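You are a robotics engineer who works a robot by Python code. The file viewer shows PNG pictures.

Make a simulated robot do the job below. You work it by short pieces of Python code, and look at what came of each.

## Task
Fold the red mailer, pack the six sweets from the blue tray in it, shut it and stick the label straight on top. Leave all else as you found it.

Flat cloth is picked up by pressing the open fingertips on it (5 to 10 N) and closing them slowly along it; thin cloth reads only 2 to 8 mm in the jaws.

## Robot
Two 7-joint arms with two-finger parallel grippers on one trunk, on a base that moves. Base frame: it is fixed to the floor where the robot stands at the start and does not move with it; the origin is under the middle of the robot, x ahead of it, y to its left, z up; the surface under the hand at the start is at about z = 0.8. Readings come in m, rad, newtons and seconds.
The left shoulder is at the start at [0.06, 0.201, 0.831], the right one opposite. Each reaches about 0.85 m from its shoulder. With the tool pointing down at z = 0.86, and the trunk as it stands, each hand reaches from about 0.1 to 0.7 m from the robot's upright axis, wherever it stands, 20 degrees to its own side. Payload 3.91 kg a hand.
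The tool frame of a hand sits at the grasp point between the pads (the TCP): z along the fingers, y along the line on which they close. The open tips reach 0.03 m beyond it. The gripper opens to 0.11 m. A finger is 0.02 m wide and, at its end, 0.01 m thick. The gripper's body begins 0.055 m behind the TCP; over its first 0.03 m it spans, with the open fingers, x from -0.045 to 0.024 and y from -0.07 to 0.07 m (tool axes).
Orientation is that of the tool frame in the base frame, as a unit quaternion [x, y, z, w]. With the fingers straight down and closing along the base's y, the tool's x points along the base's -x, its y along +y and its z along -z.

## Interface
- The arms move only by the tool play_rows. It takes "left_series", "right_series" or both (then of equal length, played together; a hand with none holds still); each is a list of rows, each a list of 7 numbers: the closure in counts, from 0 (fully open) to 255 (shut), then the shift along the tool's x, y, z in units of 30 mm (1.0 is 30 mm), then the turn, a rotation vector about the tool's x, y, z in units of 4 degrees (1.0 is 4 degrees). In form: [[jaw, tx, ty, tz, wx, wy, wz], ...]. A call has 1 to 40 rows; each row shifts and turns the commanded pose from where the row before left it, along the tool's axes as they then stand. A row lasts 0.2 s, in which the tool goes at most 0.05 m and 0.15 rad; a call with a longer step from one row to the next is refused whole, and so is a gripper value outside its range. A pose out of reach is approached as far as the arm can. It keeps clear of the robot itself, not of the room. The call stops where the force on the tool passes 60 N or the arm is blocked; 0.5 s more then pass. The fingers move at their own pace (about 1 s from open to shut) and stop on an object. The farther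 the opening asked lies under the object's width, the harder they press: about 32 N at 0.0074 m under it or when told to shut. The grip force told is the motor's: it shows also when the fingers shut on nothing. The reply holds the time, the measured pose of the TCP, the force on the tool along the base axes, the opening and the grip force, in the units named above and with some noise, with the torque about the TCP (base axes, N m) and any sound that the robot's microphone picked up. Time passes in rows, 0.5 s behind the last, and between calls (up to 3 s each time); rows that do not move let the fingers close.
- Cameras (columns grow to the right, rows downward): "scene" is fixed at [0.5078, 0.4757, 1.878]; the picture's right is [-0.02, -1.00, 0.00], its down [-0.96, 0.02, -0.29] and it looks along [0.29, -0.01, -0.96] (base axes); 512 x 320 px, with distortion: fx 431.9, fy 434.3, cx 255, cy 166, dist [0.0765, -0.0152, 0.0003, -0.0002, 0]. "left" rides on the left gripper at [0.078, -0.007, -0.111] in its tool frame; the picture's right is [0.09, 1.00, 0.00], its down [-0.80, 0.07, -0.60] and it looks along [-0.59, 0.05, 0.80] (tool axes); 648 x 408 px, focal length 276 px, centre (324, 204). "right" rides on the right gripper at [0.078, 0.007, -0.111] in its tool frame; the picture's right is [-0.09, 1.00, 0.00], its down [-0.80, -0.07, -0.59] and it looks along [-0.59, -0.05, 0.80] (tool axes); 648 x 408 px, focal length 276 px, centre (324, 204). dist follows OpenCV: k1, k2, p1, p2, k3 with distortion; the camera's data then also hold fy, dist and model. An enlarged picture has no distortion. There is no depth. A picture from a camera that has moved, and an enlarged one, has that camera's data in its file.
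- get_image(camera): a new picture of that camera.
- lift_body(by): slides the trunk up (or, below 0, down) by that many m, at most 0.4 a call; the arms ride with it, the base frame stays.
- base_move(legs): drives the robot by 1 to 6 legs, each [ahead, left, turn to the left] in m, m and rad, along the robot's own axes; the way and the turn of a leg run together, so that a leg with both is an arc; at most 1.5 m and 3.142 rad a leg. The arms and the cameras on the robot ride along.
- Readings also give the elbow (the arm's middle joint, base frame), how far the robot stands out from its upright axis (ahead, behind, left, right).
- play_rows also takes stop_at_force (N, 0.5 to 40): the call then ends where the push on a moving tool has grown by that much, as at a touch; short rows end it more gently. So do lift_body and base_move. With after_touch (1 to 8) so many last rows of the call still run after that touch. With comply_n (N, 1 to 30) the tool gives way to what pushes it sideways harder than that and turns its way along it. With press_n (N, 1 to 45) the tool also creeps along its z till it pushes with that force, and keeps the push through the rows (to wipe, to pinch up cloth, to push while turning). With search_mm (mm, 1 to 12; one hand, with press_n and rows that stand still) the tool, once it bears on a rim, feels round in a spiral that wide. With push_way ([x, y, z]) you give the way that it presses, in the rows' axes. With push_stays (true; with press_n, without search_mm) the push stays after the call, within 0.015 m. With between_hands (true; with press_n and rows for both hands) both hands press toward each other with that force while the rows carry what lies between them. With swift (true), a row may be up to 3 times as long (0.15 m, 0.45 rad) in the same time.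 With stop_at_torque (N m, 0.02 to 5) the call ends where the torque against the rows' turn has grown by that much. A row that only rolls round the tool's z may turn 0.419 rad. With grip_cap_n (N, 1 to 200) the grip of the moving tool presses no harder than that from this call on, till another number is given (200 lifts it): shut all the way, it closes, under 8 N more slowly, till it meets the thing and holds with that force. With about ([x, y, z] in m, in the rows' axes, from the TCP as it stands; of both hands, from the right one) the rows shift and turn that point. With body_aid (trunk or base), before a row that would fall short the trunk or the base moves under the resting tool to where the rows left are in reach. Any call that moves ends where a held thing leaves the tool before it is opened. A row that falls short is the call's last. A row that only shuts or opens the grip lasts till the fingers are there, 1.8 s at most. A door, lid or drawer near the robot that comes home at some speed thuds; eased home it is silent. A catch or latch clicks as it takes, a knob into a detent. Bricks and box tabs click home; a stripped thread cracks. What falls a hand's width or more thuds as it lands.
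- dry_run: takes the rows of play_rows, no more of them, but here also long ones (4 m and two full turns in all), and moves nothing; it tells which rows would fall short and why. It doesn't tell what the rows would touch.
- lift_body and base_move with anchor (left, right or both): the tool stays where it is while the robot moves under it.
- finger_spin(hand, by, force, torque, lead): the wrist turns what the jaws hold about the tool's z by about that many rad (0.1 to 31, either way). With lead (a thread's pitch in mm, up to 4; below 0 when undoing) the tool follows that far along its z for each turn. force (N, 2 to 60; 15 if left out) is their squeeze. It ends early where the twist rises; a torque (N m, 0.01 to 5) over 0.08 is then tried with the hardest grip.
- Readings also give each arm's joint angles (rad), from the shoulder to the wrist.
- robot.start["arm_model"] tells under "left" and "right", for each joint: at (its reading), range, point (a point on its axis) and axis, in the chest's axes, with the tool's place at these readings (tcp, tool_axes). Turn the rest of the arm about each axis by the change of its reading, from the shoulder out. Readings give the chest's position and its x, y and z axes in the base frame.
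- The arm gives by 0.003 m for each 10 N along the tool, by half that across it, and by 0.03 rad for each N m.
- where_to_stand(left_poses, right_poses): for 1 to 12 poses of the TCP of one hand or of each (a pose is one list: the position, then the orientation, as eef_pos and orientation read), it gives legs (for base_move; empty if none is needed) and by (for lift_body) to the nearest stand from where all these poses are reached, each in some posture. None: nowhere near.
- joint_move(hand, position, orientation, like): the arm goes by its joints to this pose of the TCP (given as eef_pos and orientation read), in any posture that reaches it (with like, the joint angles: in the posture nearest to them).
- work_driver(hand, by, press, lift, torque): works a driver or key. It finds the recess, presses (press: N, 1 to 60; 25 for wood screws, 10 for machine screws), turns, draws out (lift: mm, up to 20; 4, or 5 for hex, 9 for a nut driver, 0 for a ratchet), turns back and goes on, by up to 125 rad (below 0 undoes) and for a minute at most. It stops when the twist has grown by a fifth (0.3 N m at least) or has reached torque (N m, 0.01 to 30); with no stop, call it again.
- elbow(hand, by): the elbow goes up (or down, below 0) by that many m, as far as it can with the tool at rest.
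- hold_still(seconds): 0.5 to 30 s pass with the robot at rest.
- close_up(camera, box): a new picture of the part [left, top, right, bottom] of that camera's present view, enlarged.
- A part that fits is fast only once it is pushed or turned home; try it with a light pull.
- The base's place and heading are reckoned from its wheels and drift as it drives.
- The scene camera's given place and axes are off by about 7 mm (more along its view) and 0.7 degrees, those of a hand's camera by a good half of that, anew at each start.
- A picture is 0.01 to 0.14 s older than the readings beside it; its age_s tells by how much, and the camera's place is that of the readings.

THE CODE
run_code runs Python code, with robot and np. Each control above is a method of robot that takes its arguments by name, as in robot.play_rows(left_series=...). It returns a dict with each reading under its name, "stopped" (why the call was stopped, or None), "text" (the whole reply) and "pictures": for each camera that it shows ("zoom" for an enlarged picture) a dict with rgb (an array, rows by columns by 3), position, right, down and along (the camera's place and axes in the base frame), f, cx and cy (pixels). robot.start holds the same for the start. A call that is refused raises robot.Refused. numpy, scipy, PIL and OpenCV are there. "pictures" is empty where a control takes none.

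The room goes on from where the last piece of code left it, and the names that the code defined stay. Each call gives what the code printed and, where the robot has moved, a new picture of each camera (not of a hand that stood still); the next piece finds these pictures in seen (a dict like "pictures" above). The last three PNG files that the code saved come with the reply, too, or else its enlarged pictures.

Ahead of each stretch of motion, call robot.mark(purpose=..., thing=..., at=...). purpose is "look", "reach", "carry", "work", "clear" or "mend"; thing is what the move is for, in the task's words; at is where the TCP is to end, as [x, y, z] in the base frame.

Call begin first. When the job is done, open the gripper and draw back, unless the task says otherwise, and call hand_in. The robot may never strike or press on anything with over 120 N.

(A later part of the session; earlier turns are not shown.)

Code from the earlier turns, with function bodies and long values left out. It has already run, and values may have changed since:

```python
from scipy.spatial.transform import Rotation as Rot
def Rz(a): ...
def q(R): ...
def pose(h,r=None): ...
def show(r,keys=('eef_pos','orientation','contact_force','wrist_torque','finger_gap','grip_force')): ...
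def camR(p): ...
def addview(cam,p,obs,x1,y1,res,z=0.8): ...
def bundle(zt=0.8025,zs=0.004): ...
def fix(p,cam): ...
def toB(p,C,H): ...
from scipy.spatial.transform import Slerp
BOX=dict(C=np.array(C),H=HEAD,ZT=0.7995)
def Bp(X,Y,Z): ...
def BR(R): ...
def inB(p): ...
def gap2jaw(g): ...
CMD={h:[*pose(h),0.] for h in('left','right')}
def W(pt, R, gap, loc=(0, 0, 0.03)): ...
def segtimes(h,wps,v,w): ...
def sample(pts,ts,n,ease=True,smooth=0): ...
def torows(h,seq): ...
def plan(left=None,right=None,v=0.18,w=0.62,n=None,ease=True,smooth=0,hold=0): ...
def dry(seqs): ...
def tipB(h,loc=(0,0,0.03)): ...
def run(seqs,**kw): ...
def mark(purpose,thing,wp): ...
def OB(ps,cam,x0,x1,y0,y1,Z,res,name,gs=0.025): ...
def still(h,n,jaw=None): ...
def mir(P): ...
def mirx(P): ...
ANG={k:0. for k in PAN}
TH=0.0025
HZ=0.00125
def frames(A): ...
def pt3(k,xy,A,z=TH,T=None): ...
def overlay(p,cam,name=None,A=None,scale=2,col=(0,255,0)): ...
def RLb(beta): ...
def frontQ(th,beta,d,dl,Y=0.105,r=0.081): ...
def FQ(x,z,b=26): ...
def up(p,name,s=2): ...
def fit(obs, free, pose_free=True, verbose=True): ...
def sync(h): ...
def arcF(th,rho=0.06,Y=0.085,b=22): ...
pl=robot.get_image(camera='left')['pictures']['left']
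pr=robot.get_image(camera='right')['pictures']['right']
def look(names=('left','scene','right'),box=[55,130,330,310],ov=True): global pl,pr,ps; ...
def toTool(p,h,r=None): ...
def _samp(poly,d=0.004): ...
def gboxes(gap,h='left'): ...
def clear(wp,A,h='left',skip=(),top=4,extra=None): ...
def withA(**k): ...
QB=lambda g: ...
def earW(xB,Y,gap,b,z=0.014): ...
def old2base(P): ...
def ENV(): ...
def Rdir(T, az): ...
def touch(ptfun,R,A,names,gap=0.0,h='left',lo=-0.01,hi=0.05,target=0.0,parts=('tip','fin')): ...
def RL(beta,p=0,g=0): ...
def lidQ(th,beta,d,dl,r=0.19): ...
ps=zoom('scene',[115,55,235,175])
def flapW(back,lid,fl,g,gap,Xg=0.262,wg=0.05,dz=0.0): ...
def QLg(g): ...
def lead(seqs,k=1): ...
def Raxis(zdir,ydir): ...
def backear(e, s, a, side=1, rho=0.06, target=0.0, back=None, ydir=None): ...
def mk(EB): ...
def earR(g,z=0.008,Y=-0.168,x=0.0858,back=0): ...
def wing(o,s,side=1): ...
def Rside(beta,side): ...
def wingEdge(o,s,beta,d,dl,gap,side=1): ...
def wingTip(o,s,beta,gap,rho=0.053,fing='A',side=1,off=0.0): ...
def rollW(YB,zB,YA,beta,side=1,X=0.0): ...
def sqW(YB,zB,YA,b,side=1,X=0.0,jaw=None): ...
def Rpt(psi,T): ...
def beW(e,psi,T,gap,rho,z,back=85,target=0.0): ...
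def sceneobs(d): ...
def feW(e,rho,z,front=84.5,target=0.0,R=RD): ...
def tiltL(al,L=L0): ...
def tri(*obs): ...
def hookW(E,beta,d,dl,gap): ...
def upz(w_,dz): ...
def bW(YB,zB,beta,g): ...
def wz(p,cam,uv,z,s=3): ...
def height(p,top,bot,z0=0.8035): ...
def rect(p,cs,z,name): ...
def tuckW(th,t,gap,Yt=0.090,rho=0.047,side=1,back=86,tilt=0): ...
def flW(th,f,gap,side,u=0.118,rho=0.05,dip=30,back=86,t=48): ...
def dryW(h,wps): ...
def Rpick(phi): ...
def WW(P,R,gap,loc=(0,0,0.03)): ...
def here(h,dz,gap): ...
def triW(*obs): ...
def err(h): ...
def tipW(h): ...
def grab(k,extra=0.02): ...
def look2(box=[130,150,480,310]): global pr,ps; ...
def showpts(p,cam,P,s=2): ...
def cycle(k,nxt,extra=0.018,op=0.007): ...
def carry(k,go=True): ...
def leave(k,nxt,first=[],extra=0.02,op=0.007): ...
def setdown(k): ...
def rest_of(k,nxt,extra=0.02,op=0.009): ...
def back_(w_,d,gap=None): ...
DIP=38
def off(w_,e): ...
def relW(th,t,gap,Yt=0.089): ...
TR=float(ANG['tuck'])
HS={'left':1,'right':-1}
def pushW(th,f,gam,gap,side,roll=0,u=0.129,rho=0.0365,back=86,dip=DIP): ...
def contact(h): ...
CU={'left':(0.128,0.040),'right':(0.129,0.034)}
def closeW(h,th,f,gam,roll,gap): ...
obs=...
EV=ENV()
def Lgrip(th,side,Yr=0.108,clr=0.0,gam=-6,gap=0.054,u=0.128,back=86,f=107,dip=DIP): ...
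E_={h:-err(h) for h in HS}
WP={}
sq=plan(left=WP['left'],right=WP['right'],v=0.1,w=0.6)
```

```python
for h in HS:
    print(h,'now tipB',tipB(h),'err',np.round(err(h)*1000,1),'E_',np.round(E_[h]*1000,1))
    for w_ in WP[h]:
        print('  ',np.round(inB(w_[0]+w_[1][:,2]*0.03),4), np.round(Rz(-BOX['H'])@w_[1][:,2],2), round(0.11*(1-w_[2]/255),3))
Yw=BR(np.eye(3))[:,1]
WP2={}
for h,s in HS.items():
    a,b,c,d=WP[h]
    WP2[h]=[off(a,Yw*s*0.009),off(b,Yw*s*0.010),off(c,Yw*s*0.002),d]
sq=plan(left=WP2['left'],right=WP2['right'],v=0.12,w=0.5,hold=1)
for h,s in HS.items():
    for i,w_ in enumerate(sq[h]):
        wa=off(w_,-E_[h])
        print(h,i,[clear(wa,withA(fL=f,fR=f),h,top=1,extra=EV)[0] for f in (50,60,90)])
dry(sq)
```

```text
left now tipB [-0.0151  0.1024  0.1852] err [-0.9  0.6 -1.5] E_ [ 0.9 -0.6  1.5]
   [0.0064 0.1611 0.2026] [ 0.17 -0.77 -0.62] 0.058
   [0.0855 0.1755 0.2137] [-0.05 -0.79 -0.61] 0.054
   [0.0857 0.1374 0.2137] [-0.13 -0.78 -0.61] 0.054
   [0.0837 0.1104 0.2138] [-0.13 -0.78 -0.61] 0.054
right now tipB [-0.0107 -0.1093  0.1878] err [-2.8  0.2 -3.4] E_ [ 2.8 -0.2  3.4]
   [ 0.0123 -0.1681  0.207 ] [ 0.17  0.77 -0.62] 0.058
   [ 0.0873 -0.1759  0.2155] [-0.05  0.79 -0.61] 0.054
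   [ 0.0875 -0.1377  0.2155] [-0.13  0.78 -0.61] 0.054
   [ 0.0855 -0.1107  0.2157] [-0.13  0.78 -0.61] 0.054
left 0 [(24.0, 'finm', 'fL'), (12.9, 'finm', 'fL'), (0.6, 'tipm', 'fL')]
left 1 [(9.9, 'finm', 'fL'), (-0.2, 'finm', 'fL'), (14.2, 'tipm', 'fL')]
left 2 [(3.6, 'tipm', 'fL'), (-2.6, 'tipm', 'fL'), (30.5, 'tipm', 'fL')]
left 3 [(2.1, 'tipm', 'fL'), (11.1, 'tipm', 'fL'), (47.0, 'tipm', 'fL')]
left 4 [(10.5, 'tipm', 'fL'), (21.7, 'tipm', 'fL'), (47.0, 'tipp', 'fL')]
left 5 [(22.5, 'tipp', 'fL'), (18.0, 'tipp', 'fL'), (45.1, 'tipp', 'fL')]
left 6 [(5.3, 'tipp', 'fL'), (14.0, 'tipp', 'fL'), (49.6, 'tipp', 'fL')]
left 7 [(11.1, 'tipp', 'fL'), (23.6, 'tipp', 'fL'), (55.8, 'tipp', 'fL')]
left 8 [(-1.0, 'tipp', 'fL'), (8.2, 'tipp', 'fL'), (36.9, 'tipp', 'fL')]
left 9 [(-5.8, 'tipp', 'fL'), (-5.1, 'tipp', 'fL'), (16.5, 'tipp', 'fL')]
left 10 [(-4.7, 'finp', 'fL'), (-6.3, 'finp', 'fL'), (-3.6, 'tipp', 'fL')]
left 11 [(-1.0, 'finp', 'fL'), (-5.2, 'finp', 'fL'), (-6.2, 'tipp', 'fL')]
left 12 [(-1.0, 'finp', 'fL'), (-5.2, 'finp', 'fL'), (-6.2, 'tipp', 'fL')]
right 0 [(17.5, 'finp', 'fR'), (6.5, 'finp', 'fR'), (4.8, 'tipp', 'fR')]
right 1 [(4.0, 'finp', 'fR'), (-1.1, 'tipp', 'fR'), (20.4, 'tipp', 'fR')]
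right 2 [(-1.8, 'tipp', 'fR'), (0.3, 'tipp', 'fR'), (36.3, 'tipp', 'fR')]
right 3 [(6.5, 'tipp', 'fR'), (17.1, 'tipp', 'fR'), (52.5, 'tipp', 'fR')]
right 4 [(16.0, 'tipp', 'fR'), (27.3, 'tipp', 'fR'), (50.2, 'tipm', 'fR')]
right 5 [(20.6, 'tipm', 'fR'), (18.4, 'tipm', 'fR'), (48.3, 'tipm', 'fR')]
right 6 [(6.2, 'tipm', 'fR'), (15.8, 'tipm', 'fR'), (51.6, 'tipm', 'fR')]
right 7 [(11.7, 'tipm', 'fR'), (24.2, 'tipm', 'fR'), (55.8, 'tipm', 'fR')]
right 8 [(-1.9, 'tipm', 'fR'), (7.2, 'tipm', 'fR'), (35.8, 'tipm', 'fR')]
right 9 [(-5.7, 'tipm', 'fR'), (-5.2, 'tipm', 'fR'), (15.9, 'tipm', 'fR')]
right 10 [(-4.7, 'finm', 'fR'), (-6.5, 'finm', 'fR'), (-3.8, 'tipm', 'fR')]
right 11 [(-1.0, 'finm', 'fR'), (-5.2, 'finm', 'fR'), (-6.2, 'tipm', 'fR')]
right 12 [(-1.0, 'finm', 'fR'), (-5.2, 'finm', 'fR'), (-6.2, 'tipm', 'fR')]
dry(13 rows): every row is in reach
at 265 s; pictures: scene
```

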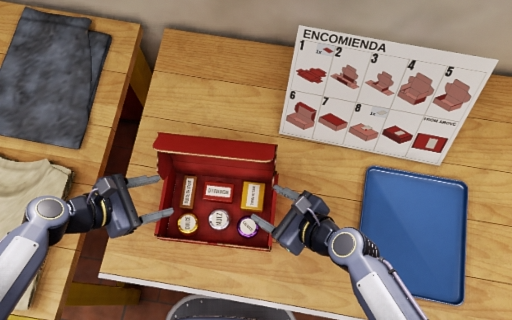

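```python
mark('mend','red mailer lid and side flaps',WP2['left'][0])
sq=plan(left=WP2['left'][:1],right=WP2['right'][:1],v=0.12,w=0.5)
r=run(sq)
look(box=[75,110,350,280],ov=False)
```

```text
t 267.1 stopped: None
  left eef_pos=[0.7631, 0.7471, 1.0202] orientation=[0.676, -0.596, 0.315, 0.297] contact_force=[-0.3, 0.3, 0.8] wrist_torque=[0.02, -0.02, 0.0] finger_gap=0.0581 grip_force=0.0
  right eef_pos=[0.7212, 0.3562, 1.0237] orientation=[0.746, 0.503, 0.354, -0.254] contact_force=[0.1, 0.0, -1.1] wrist_torque=[0.05, 0.01, 0.03] finger_gap=0.0581 grip_force=0.0
  | left joints allow a turn about the tool's z of: [4.363, -1.745]
  | right joints allow a turn about the tool's z of: [2.094, -4.189]
   left tipB [0.0045 0.1708 0.201 ] meas-cmd mm [-1.8  0.8 -1.4] deg [ 0.6 -0.5 -0.2] F_B [-0.3  0.3  0.8] q [0.086, 0.23, -0.218, 1.719, 0.627, 1.3, 1.227]
   right tipB [ 0.0127 -0.1765  0.2046] meas-cmd mm [ 0.1  0.8 -2.3] deg [-0.5 -0.6 -0.2] F_B [ 0.1  0.  -1.1] q [-0.878, 0.276, -1.283, 1.895, 0.888, 1.283, 1.138]
at 267 s; pictures: scene, right, left, z1.png, z2.png, z3.png
```

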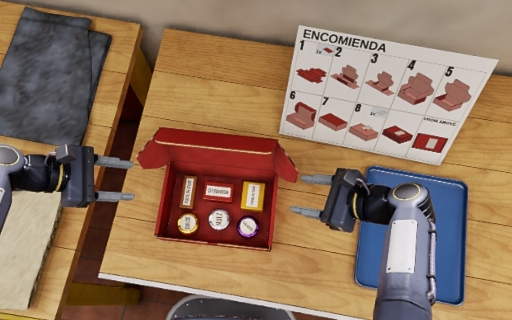

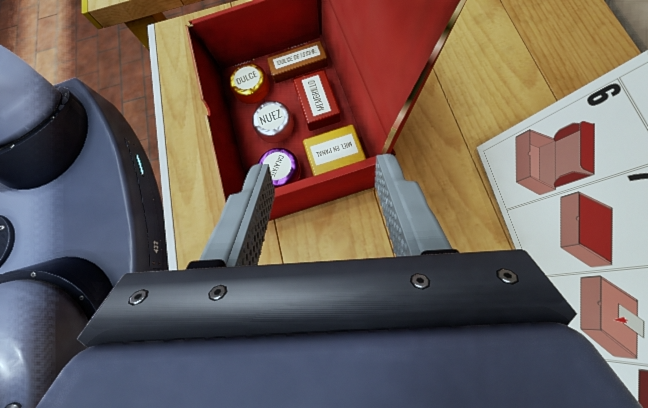

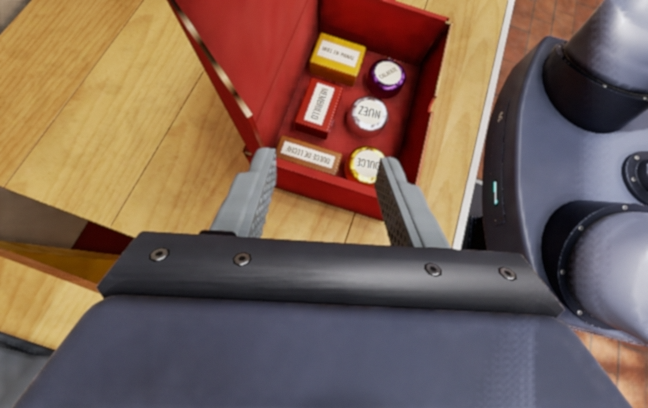

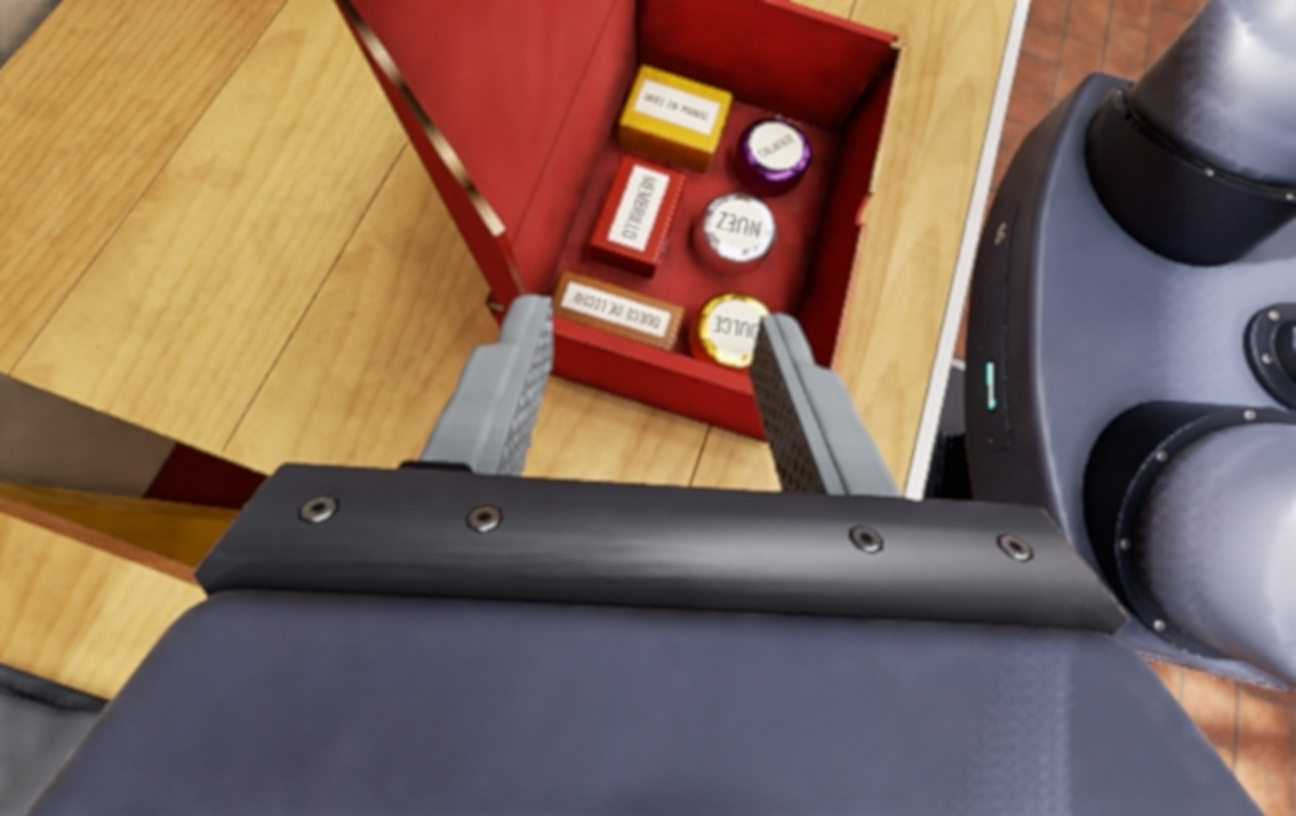

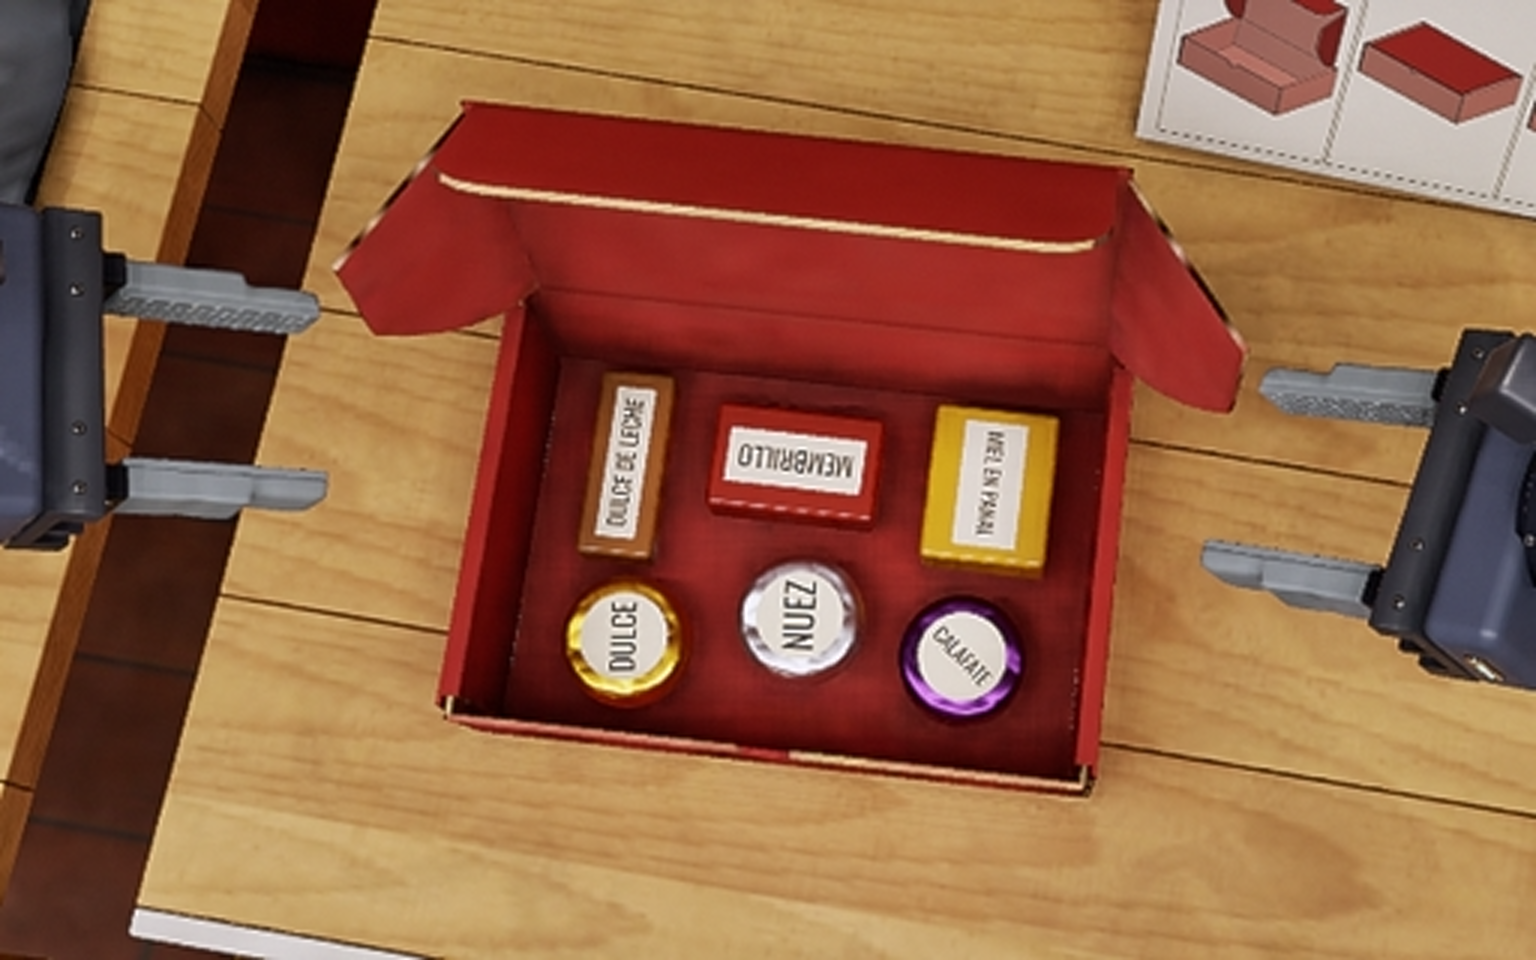

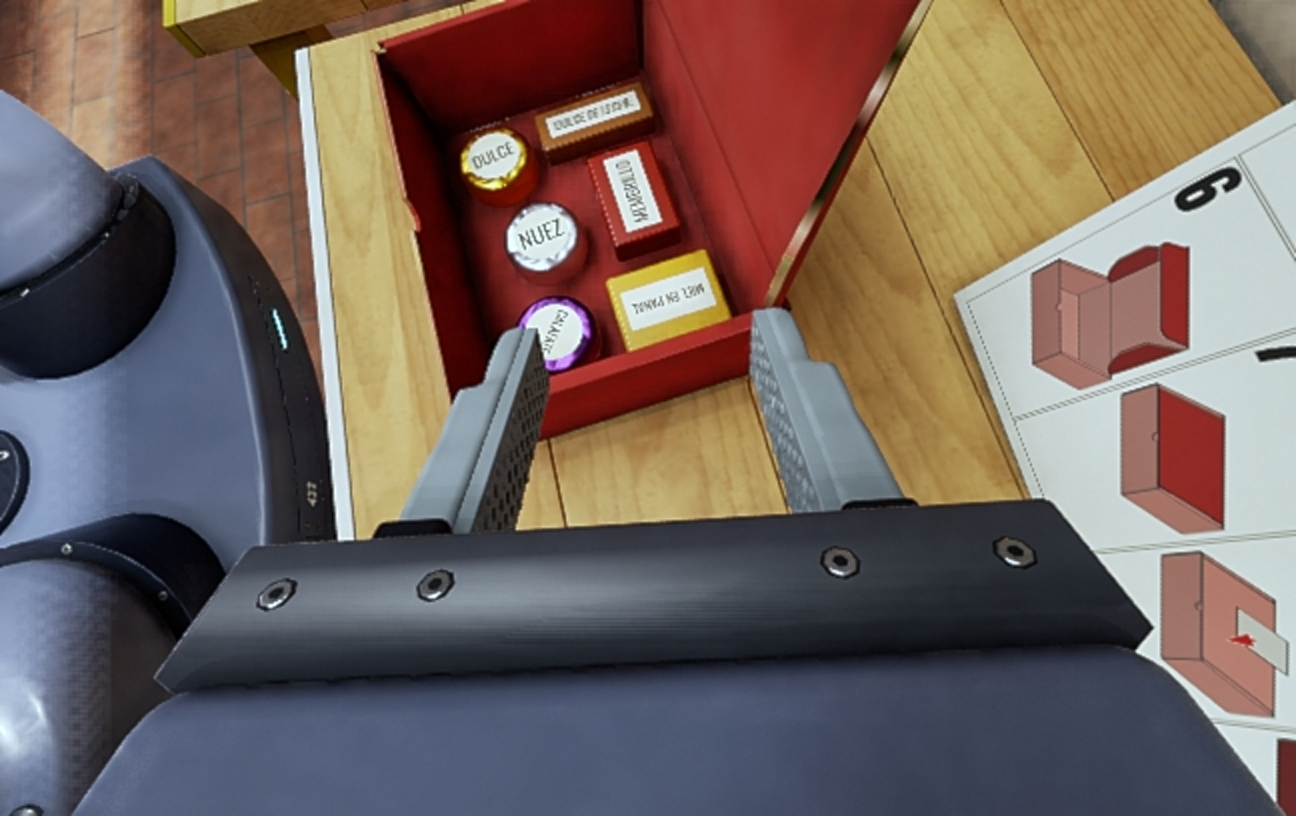

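```python
ANG['fL']=55;ANG['fR']=55;ANG['lid']=-1;ANG['tuck']=48
obs=sceneobs(dict(fwL=(446,715),fwR=(1088,793),lidL=(464,102),lidR=(1132,169),fL=(334,266),fR=(1246,350)))
obs+=[(ps,'scene','fL',(0.243,0.195),(376,334),3,TH),(ps,'scene','fR',(0.243,-0.195),(1233,411),3,TH),
      (ps,'scene','tuck',(0.4145,0.098),(478,190),3,HZ),(ps,'scene','tuck',(0.4145,-0.098),(1070,248),3,HZ),
      (pl,'left','fL',(0.243,0.195),(500,233),2,HZ)]
fit(obs,['lid','fL','fR','tuck'],pose_free=False)
look(box=[75,110,350,280],ov=True)
```

```text
shift mm [ 0. -0.] dH -0.01 {'lid': np.float64(-4.4), 'fL': np.float64(57.2), 'fR': np.float64(48.6), 'tuck': np.float64(57.6)} res mm [-0.7  1.8 -1.2 -1.9  1.4 -5.4  1.  -5.3  5.6 -1.9 -0.8 -4.7  3.5  0.6
 -2.9 -1.3  1.8 -0.4 -5.  -0.2 14.2 29.7]
{'C': array([0.73915176, 0.55490908]), 'H': np.float64(-7.276381571815235), 'ZT': 0.8005}
at 267 s; pictures: z1.png, z2.png, z3.png
```

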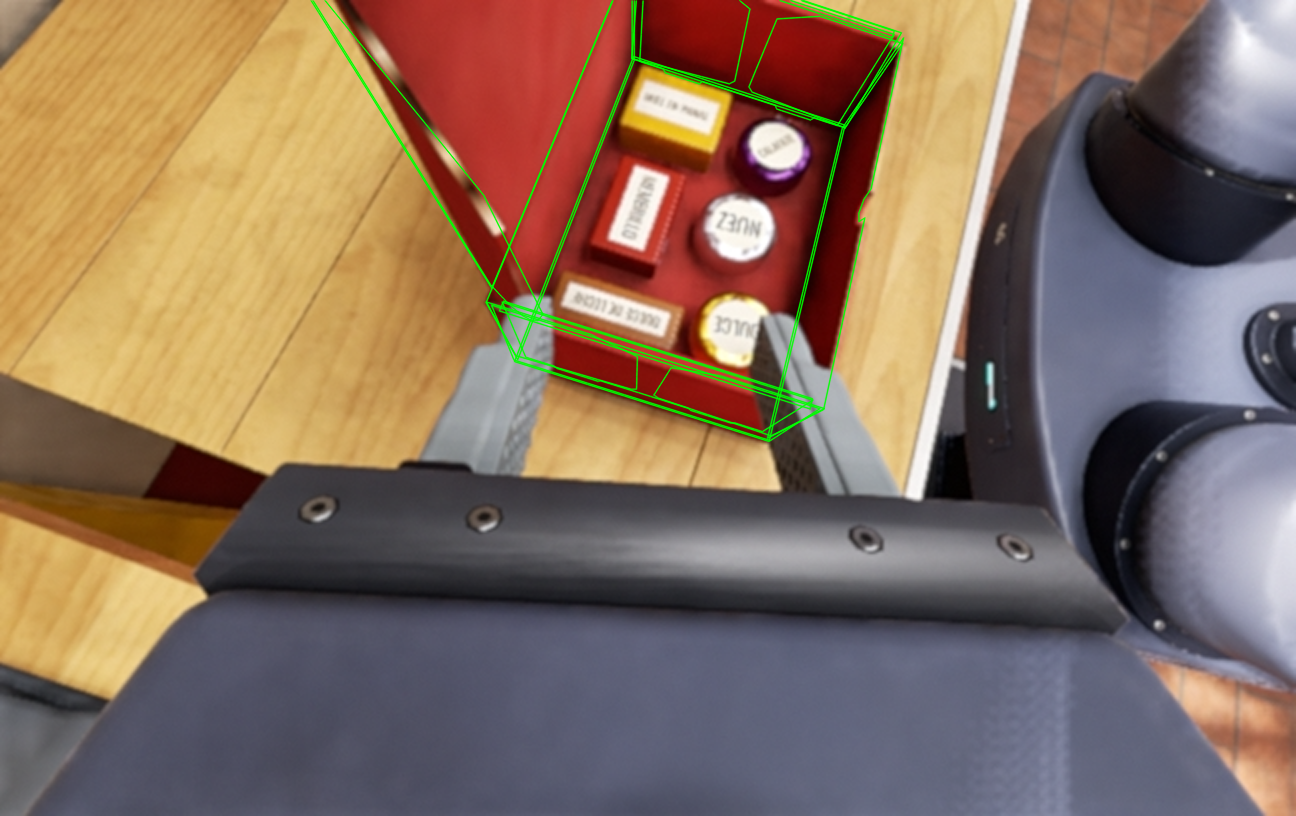

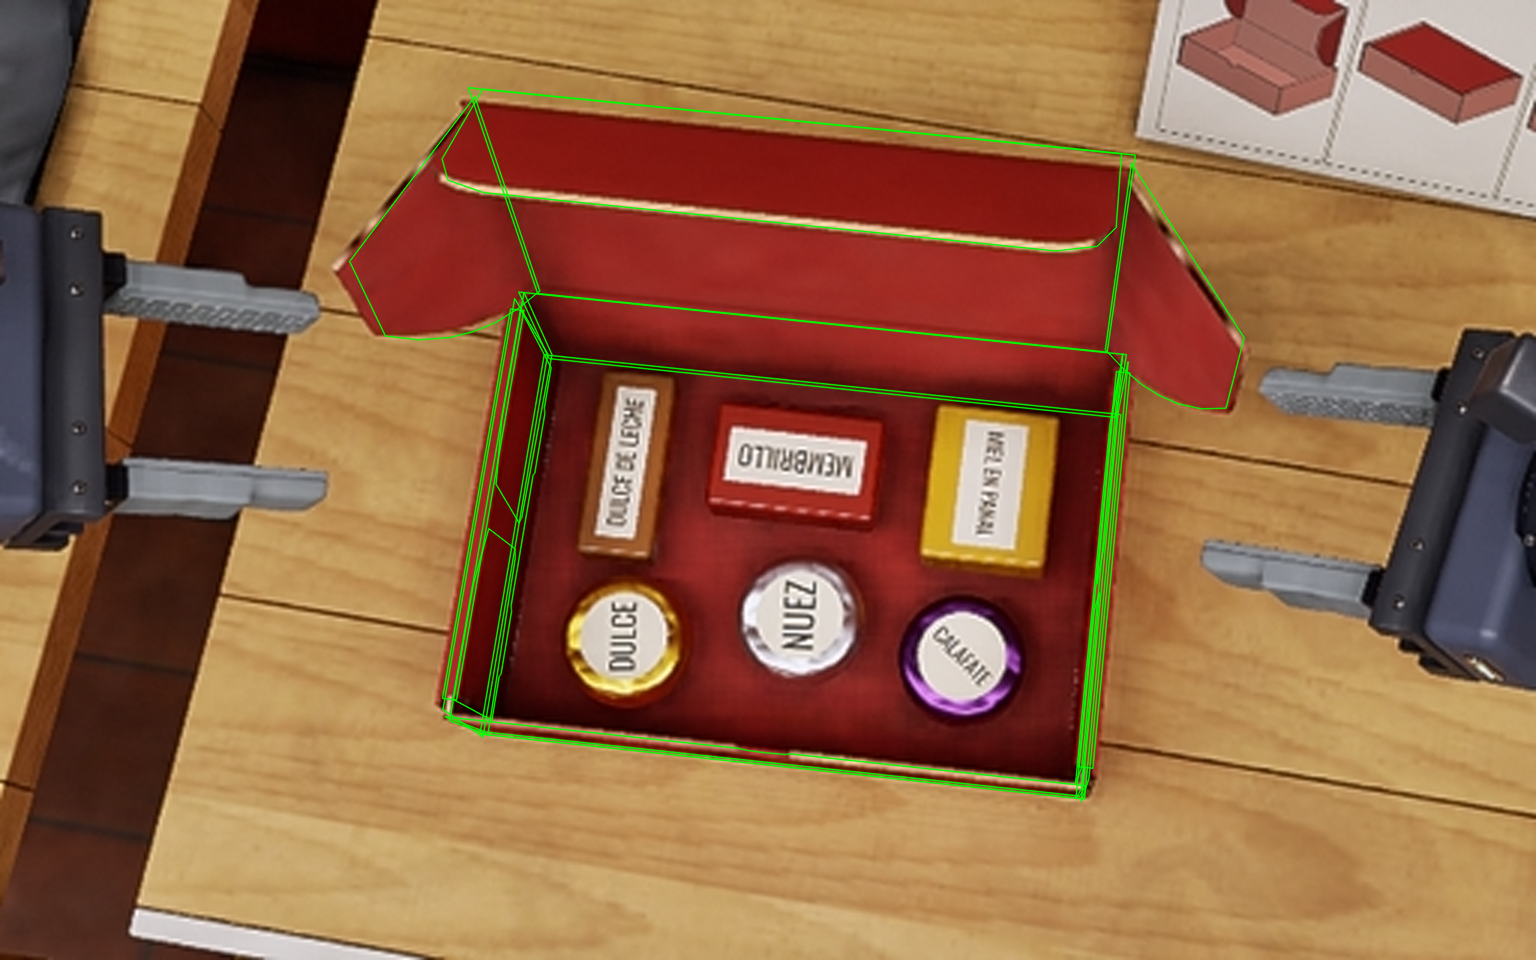

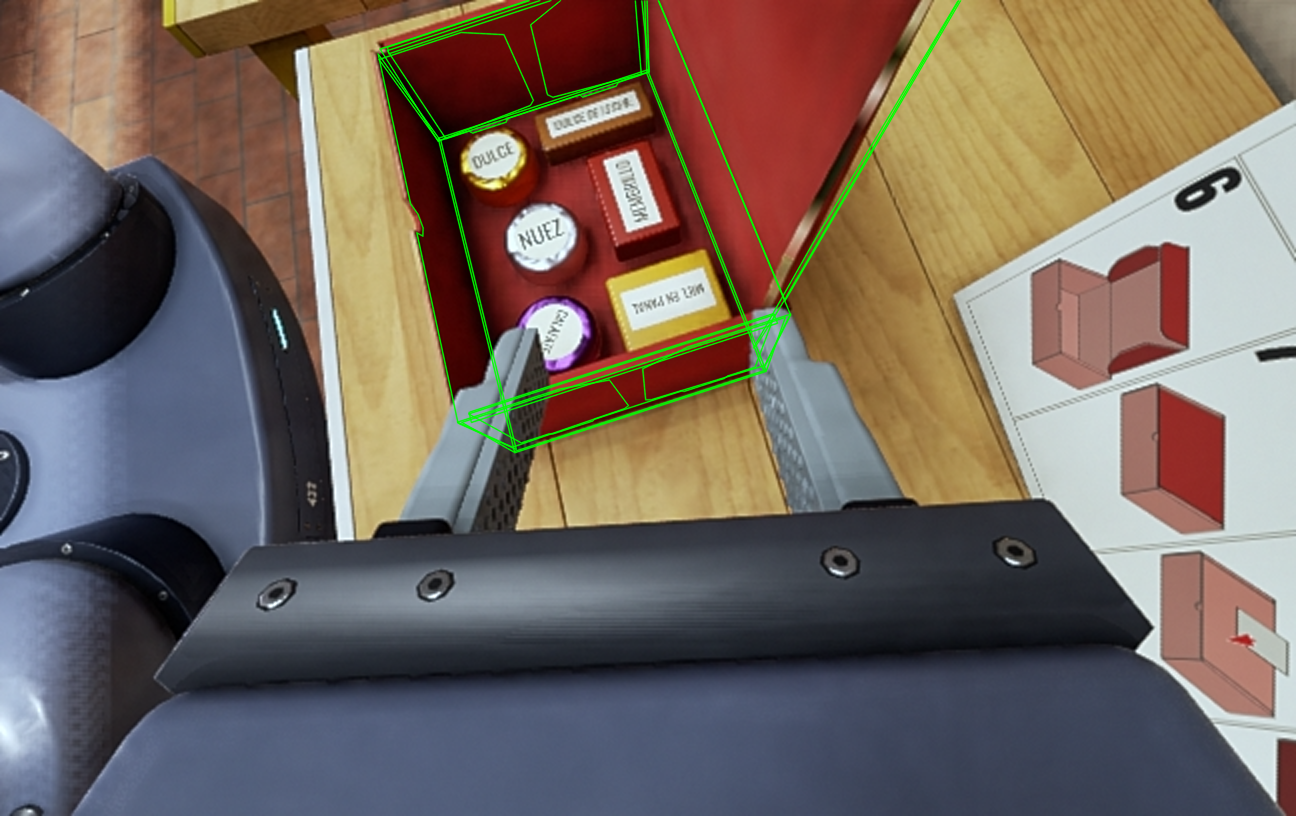

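```python
fit(obs[:-1],['lid','fL','fR','tuck'],pose_free=False)
look(box=[75,110,350,280],ov=True)
for k,s in (('fL',1),('fR',-1)):
    print(k,np.round(pt3(k,(0.307,s*0.195),ANG,0),4),np.round(pt3(k,(0.243,s*0.195),ANG,0),4))
print('lid outer at u=.128',np.round(pt3('lid',(0.1695+0.128,0.12),ANG,0),4))
for h,s in HS.items():
    for w_ in WP2[h][1:]:
        w_=off(w_,-E_[h]); g=0.11*(1-w_[2]/255)
        print(h,'front tip (inner,outer)',np.round(inB(w_[0]+w_[1]@np.array([0,s*g/2,0.03])),4),np.round(inB(w_[0]+w_[1]@np.array([0,s*(g/2+0.01),0.03])),4),'rear',np.round(inB(w_[0]+w_[1]@np.array([0,-s*g/2,0.03])),4))
```

```text
shift mm [-0. -0.] dH -0.0 {'lid': np.float64(-2.3), 'fL': np.float64(52.3), 'fR': np.float64(46.3), 'tuck': np.float64(50.7)} res mm [-0.7  1.8 -1.2 -1.9  0.2  0.1  0.5  0.3  0.6  0.   0.9 -0.7 -1.   0.3
 -1.   0.5  0.4 -0.4 -5.1 -0.1]
{'C': array([0.73915174, 0.55490844]), 'H': np.float64(-7.277255360497078), 'ZT': 0.8005}
fL [0.0525 0.1681 0.2259] [0.0455 0.1681 0.1623]
fR [ 0.0575 -0.1736  0.2253] [ 0.0504 -0.1736  0.1617]
lid outer at u=.128 [0.1086 0.12   0.2101]
left front tip (inner,outer) [0.0576 0.186  0.2142] [0.0477 0.186  0.215 ] rear [0.1115 0.186  0.21  ]
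left front tip (inner,outer) [0.0579 0.1427 0.2142] [0.048  0.1437 0.215 ] rear [0.1115 0.137  0.21  ]
left front tip (inner,outer) [0.0559 0.1137 0.2144] [0.046  0.1147 0.2152] rear [0.1095 0.108  0.2102]
right front tip (inner,outer) [ 0.0577 -0.186   0.2142] [ 0.0477 -0.186   0.215 ] rear [ 0.1115 -0.186   0.21  ]
right front tip (inner,outer) [ 0.058  -0.1426  0.2142] [ 0.0481 -0.1437  0.215 ] rear [ 0.1115 -0.137   0.21  ]
right front tip (inner,outer) [ 0.056  -0.1136  0.2144] [ 0.0461 -0.1147  0.2152] rear [ 0.1095 -0.108   0.2102]
at 267 s; pictures: z1.png, z2.png, z3.png
```

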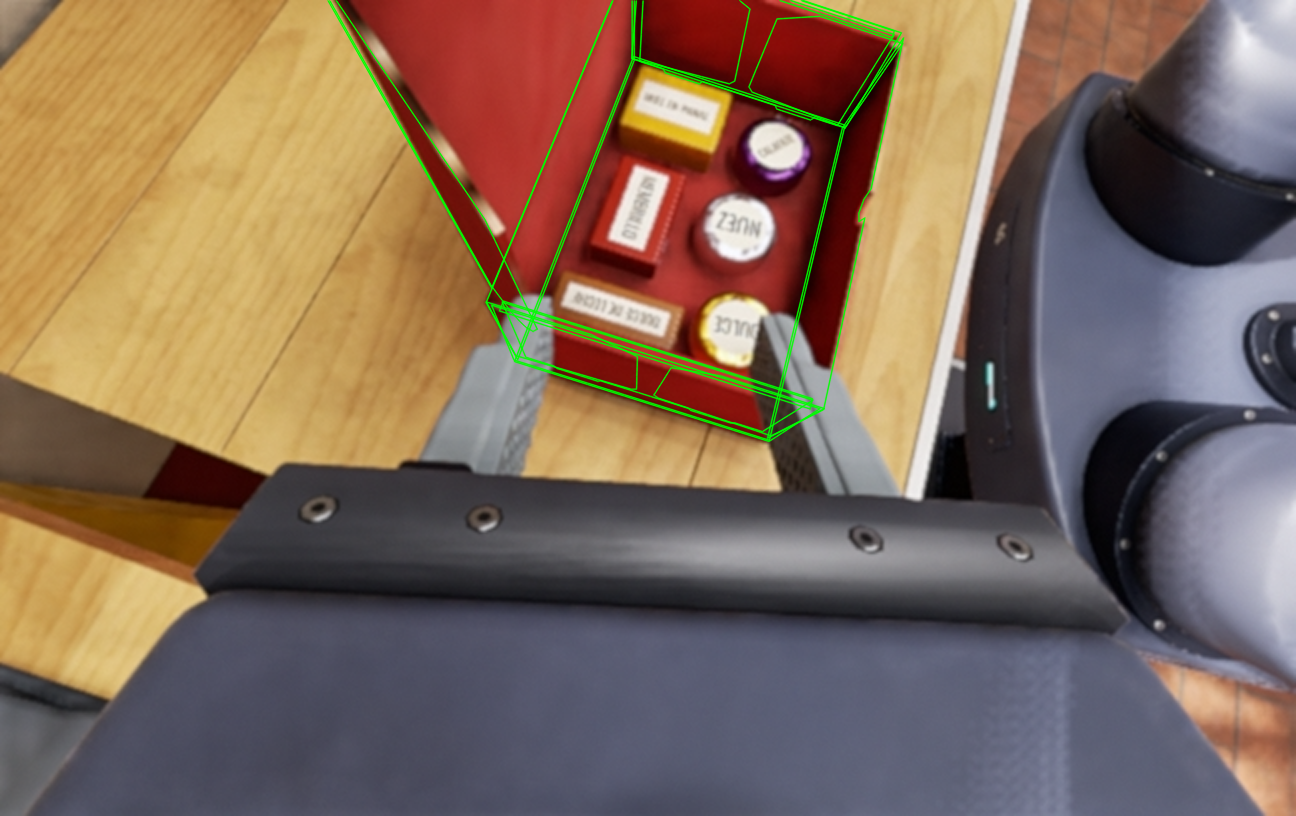

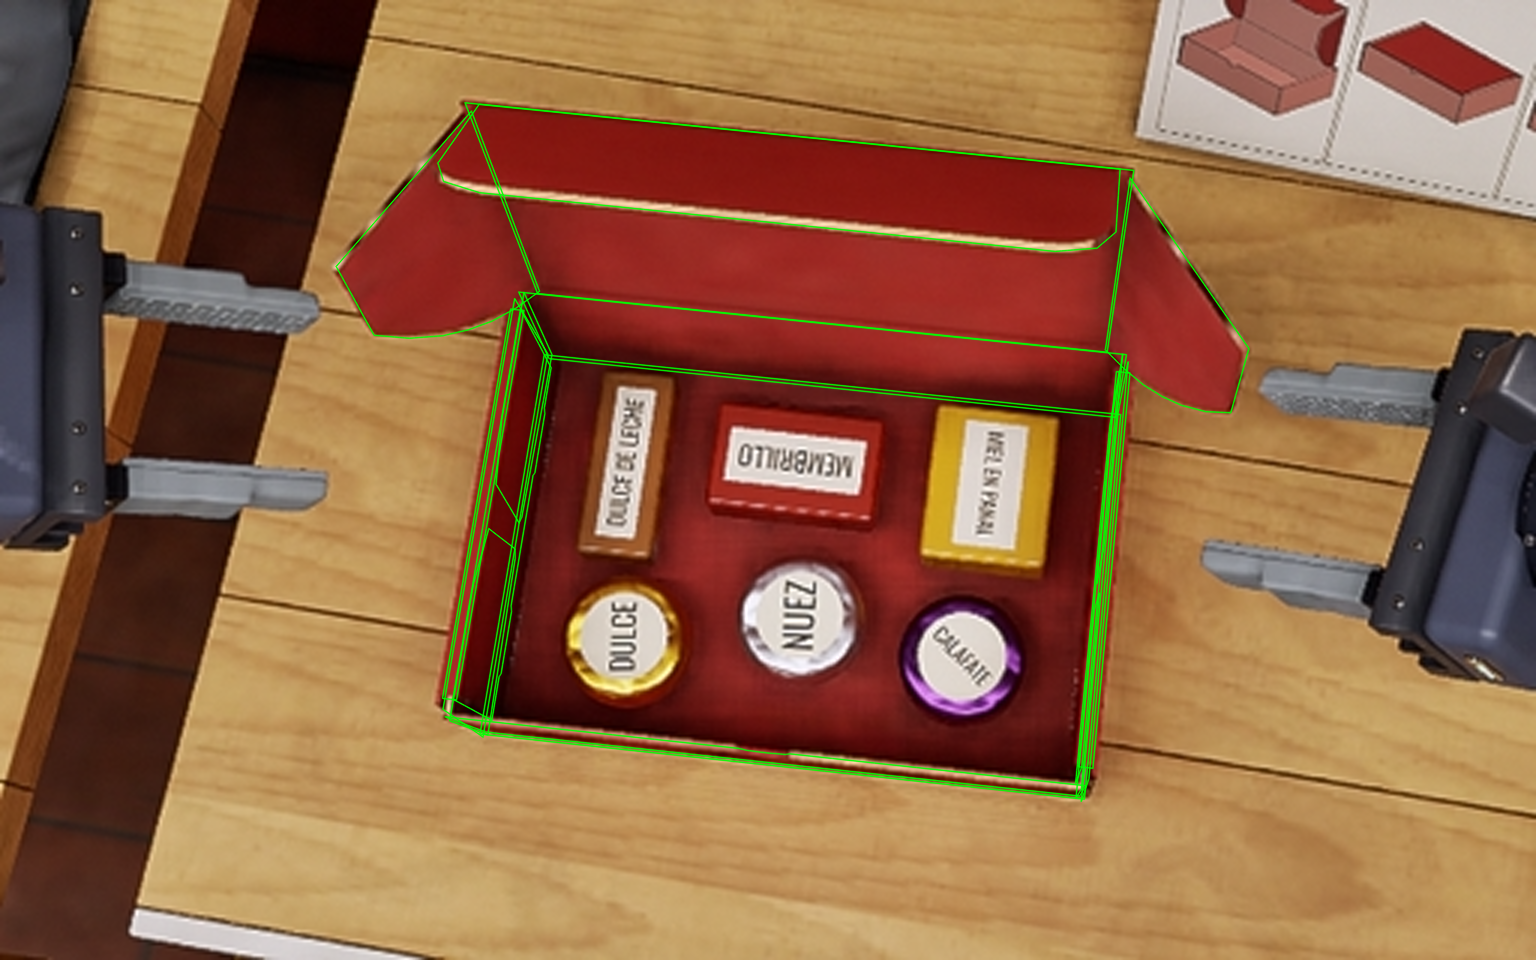

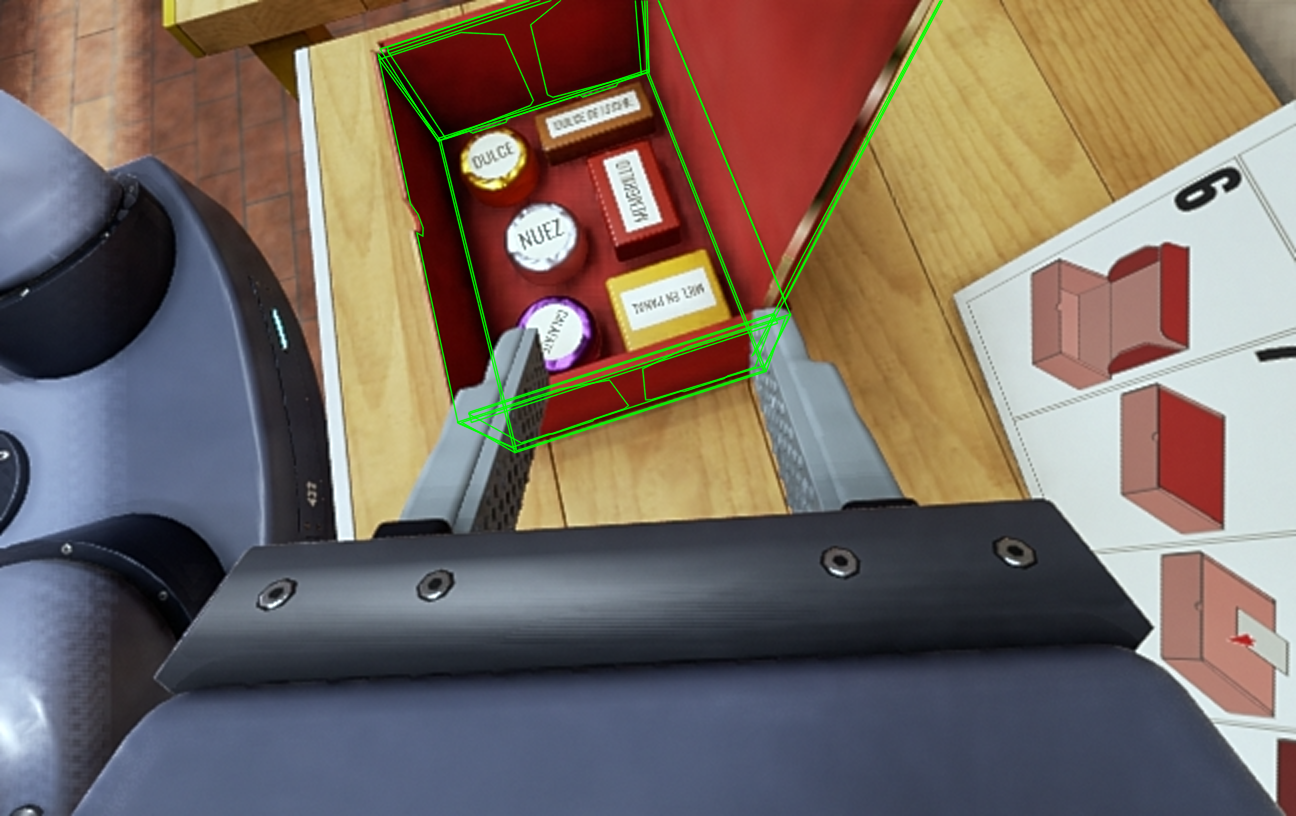

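```python
def LG(h,th,**k): return off(Lgrip(th,HS[h],**k)[0],E_[h])
WP3={}
for h,s in HS.items():
    WP3[h]=[LG(h,-2.3,Yr=0.191,clr=-0.022,gam=0,u=0.124),LG(h,-2.3,Yr=0.189,clr=0.024,gam=0,u=0.122),LG(h,-2.3,Yr=0.160,clr=0.026,gam=-2,u=0.122),
            LG(h,-2.3,Yr=0.137,clr=0.016,gam=-5,u=0.124),LG(h,-2.3,Yr=0.120,clr=0.006,u=0.127),LG(h,-2.3,Yr=0.108,clr=0.002,u=0.128)]
sq=plan(left=WP3['left'],right=WP3['right'],v=0.11,w=0.5)
def fpush(wa,h,A0):
    k='fL' if h=='left' else 'fR'
    for f in np.arange(A0[k],125,1.0):
        A=dict(A0); A[k]=f
        c=[x for x in clear(wa,A,h,top=8) if x[2]==k]
        if not c or c[0][0]>-0.3: return f
for h,s in HS.items():
    for i,w_ in enumerate(sq[h]):
        wa=off(w_,-E_[h]); g=0.11*(1-w_[2]/255)
        print(h,i,np.round(inB(wa[0]+wa[1]@np.array([0,s*(g/2+0.01),0.03])),3),clear(wa,ANG,h,top=1,extra=EV)[0],clear(wa,ANG,h,top=1,extra=EV,skip=('fL','fR'))[0])
dry(sq)
```

```text
left 0 [-0.023  0.166  0.205] (7.0, 'tipm', 'fL') (73.9, 'tipm', 'lid')
left 1 [-0.005  0.176  0.209] (14.6, 'tipm', 'fL') (65.9, 'tipm', 'lid')
left 2 [0.013 0.186 0.213] (28.3, 'tipm', 'fL') (62.2, 'tipm', 'lid')
left 3 [0.033 0.191 0.214] (18.1, 'tipp', 'fL') (60.8, 'tipm', 'lid')
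left 4 [0.054 0.19  0.211] (16.3, 'tipp', 'fL') (60.9, 'tipm', 'lid')
left 5 [0.069 0.182 0.209] (17.3, 'tipp', 'fL') (57.1, 'tipm', 'lid')
left 6 [0.07  0.161 0.209] (2.0, 'tipp', 'fL') (38.9, 'tipm', 'lid')
left 7 [0.061 0.143 0.211] (-5.5, 'tipp', 'fL') (17.9, 'tipm', 'lid')
left 8 [0.051 0.125 0.216] (-3.3, 'finp', 'fL') (5.0, 'tipm', 'lid')
left 9 [0.047 0.115 0.217] (1.6, 'tipm', 'lid') (1.6, 'tipm', 'lid')
right 0 [-0.019 -0.172  0.207] (7.2, 'tipp', 'fR') (75.5, 'tipp', 'lid')
right 1 [-0.001 -0.18   0.211] (12.2, 'tipp', 'fR') (67.1, 'tipp', 'lid')
right 2 [ 0.017 -0.188  0.214] (25.4, 'tipp', 'fR') (62.6, 'tipp', 'lid')
right 3 [ 0.037 -0.19   0.213] (13.5, 'tipm', 'fR') (60.6, 'tipp', 'lid')
right 4 [ 0.057 -0.189  0.21 ] (10.3, 'tipm', 'fR') (61.4, 'tipp', 'lid')
right 5 [ 0.069 -0.179  0.208] (9.2, 'tipm', 'fR') (55.0, 'tipp', 'lid')
right 6 [ 0.069 -0.16   0.209] (-2.4, 'tipm', 'fR') (37.1, 'tipp', 'lid')
right 7 [ 0.06  -0.142  0.212] (-7.9, 'finm', 'fR') (17.0, 'tipp', 'lid')
right 8 [ 0.05  -0.125  0.216] (0.3, 'finm', 'fR') (4.9, 'tipp', 'lid')
right 9 [ 0.047 -0.115  0.217] (1.5, 'tipp', 'lid') (1.5, 'tipp', 'lid')
dry(10 rows): every row is in reach
at 267 s; pictures: scene
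```

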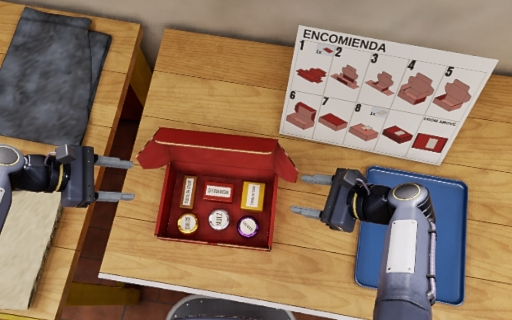

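```python
E_={h:0.5*(E_[h]-err(h)) for h in HS}
for h,s in HS.items():
    WP3[h]=[LG(h,-2.3,Yr=0.191,clr=-0.022,gam=0,u=0.124),LG(h,-2.3,Yr=0.191,clr=0.025,gam=0,u=0.122),LG(h,-2.3,Yr=0.160,clr=0.027,gam=-2,u=0.122),
            LG(h,-2.3,Yr=0.137,clr=0.016,gam=-5,u=0.124),LG(h,-2.3,Yr=0.120,clr=0.007,u=0.127),LG(h,-2.3,Yr=0.108,clr=0.002,u=0.128)]
sq=plan(left=WP3['left'],right=WP3['right'],n=13)
mark('reach','red mailer lid and side flaps',WP3['left'][-1])
r=run(sq)
look(box=[75,110,350,280],ov=False)
```

```text
t 270.1 stopped: None
  left eef_pos=[0.843, 0.6749, 1.0298] orientation=[-0.573, 0.69, -0.236, -0.374] contact_force=[0.9, 2.1, -0.3] wrist_torque=[0.03, -0.01, -0.06] finger_gap=0.0543 grip_force=0.1
  right eef_pos=[0.8103, 0.4113, 1.0315] orientation=[0.658, 0.611, 0.282, -0.337] contact_force=[-0.2, -1.9, 0.3] wrist_torque=[0.0, 0.0, 0.06] finger_gap=0.0544 grip_force=0.3
  | left joints allow a turn about the tool's z of: [5.236, -1.745]
  | right joints allow a turn about the tool's z of: [1.92, -4.363]
   left tipB [0.0834 0.1088 0.211 ] meas-cmd mm [-2.1 -1.4 -3.1] deg [ 0.3 -0.4 -0.2] F_B [ 0.6  2.2 -0.3] q [-0.012, 0.632, -0.129, 1.182, 0.588, 1.62, 1.325]
   right tipB [ 0.0846 -0.1101  0.2126] meas-cmd mm [-0.7  1.3 -2.8] deg [-0.7 -0.6 -0.2] F_B [ 0.  -1.9  0.3] q [-0.548, 0.693, -0.983, 1.384, 1.033, 1.693, 1.141]
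at 270 s; pictures: scene, right, left, z1.png, z2.png, z3.png
```

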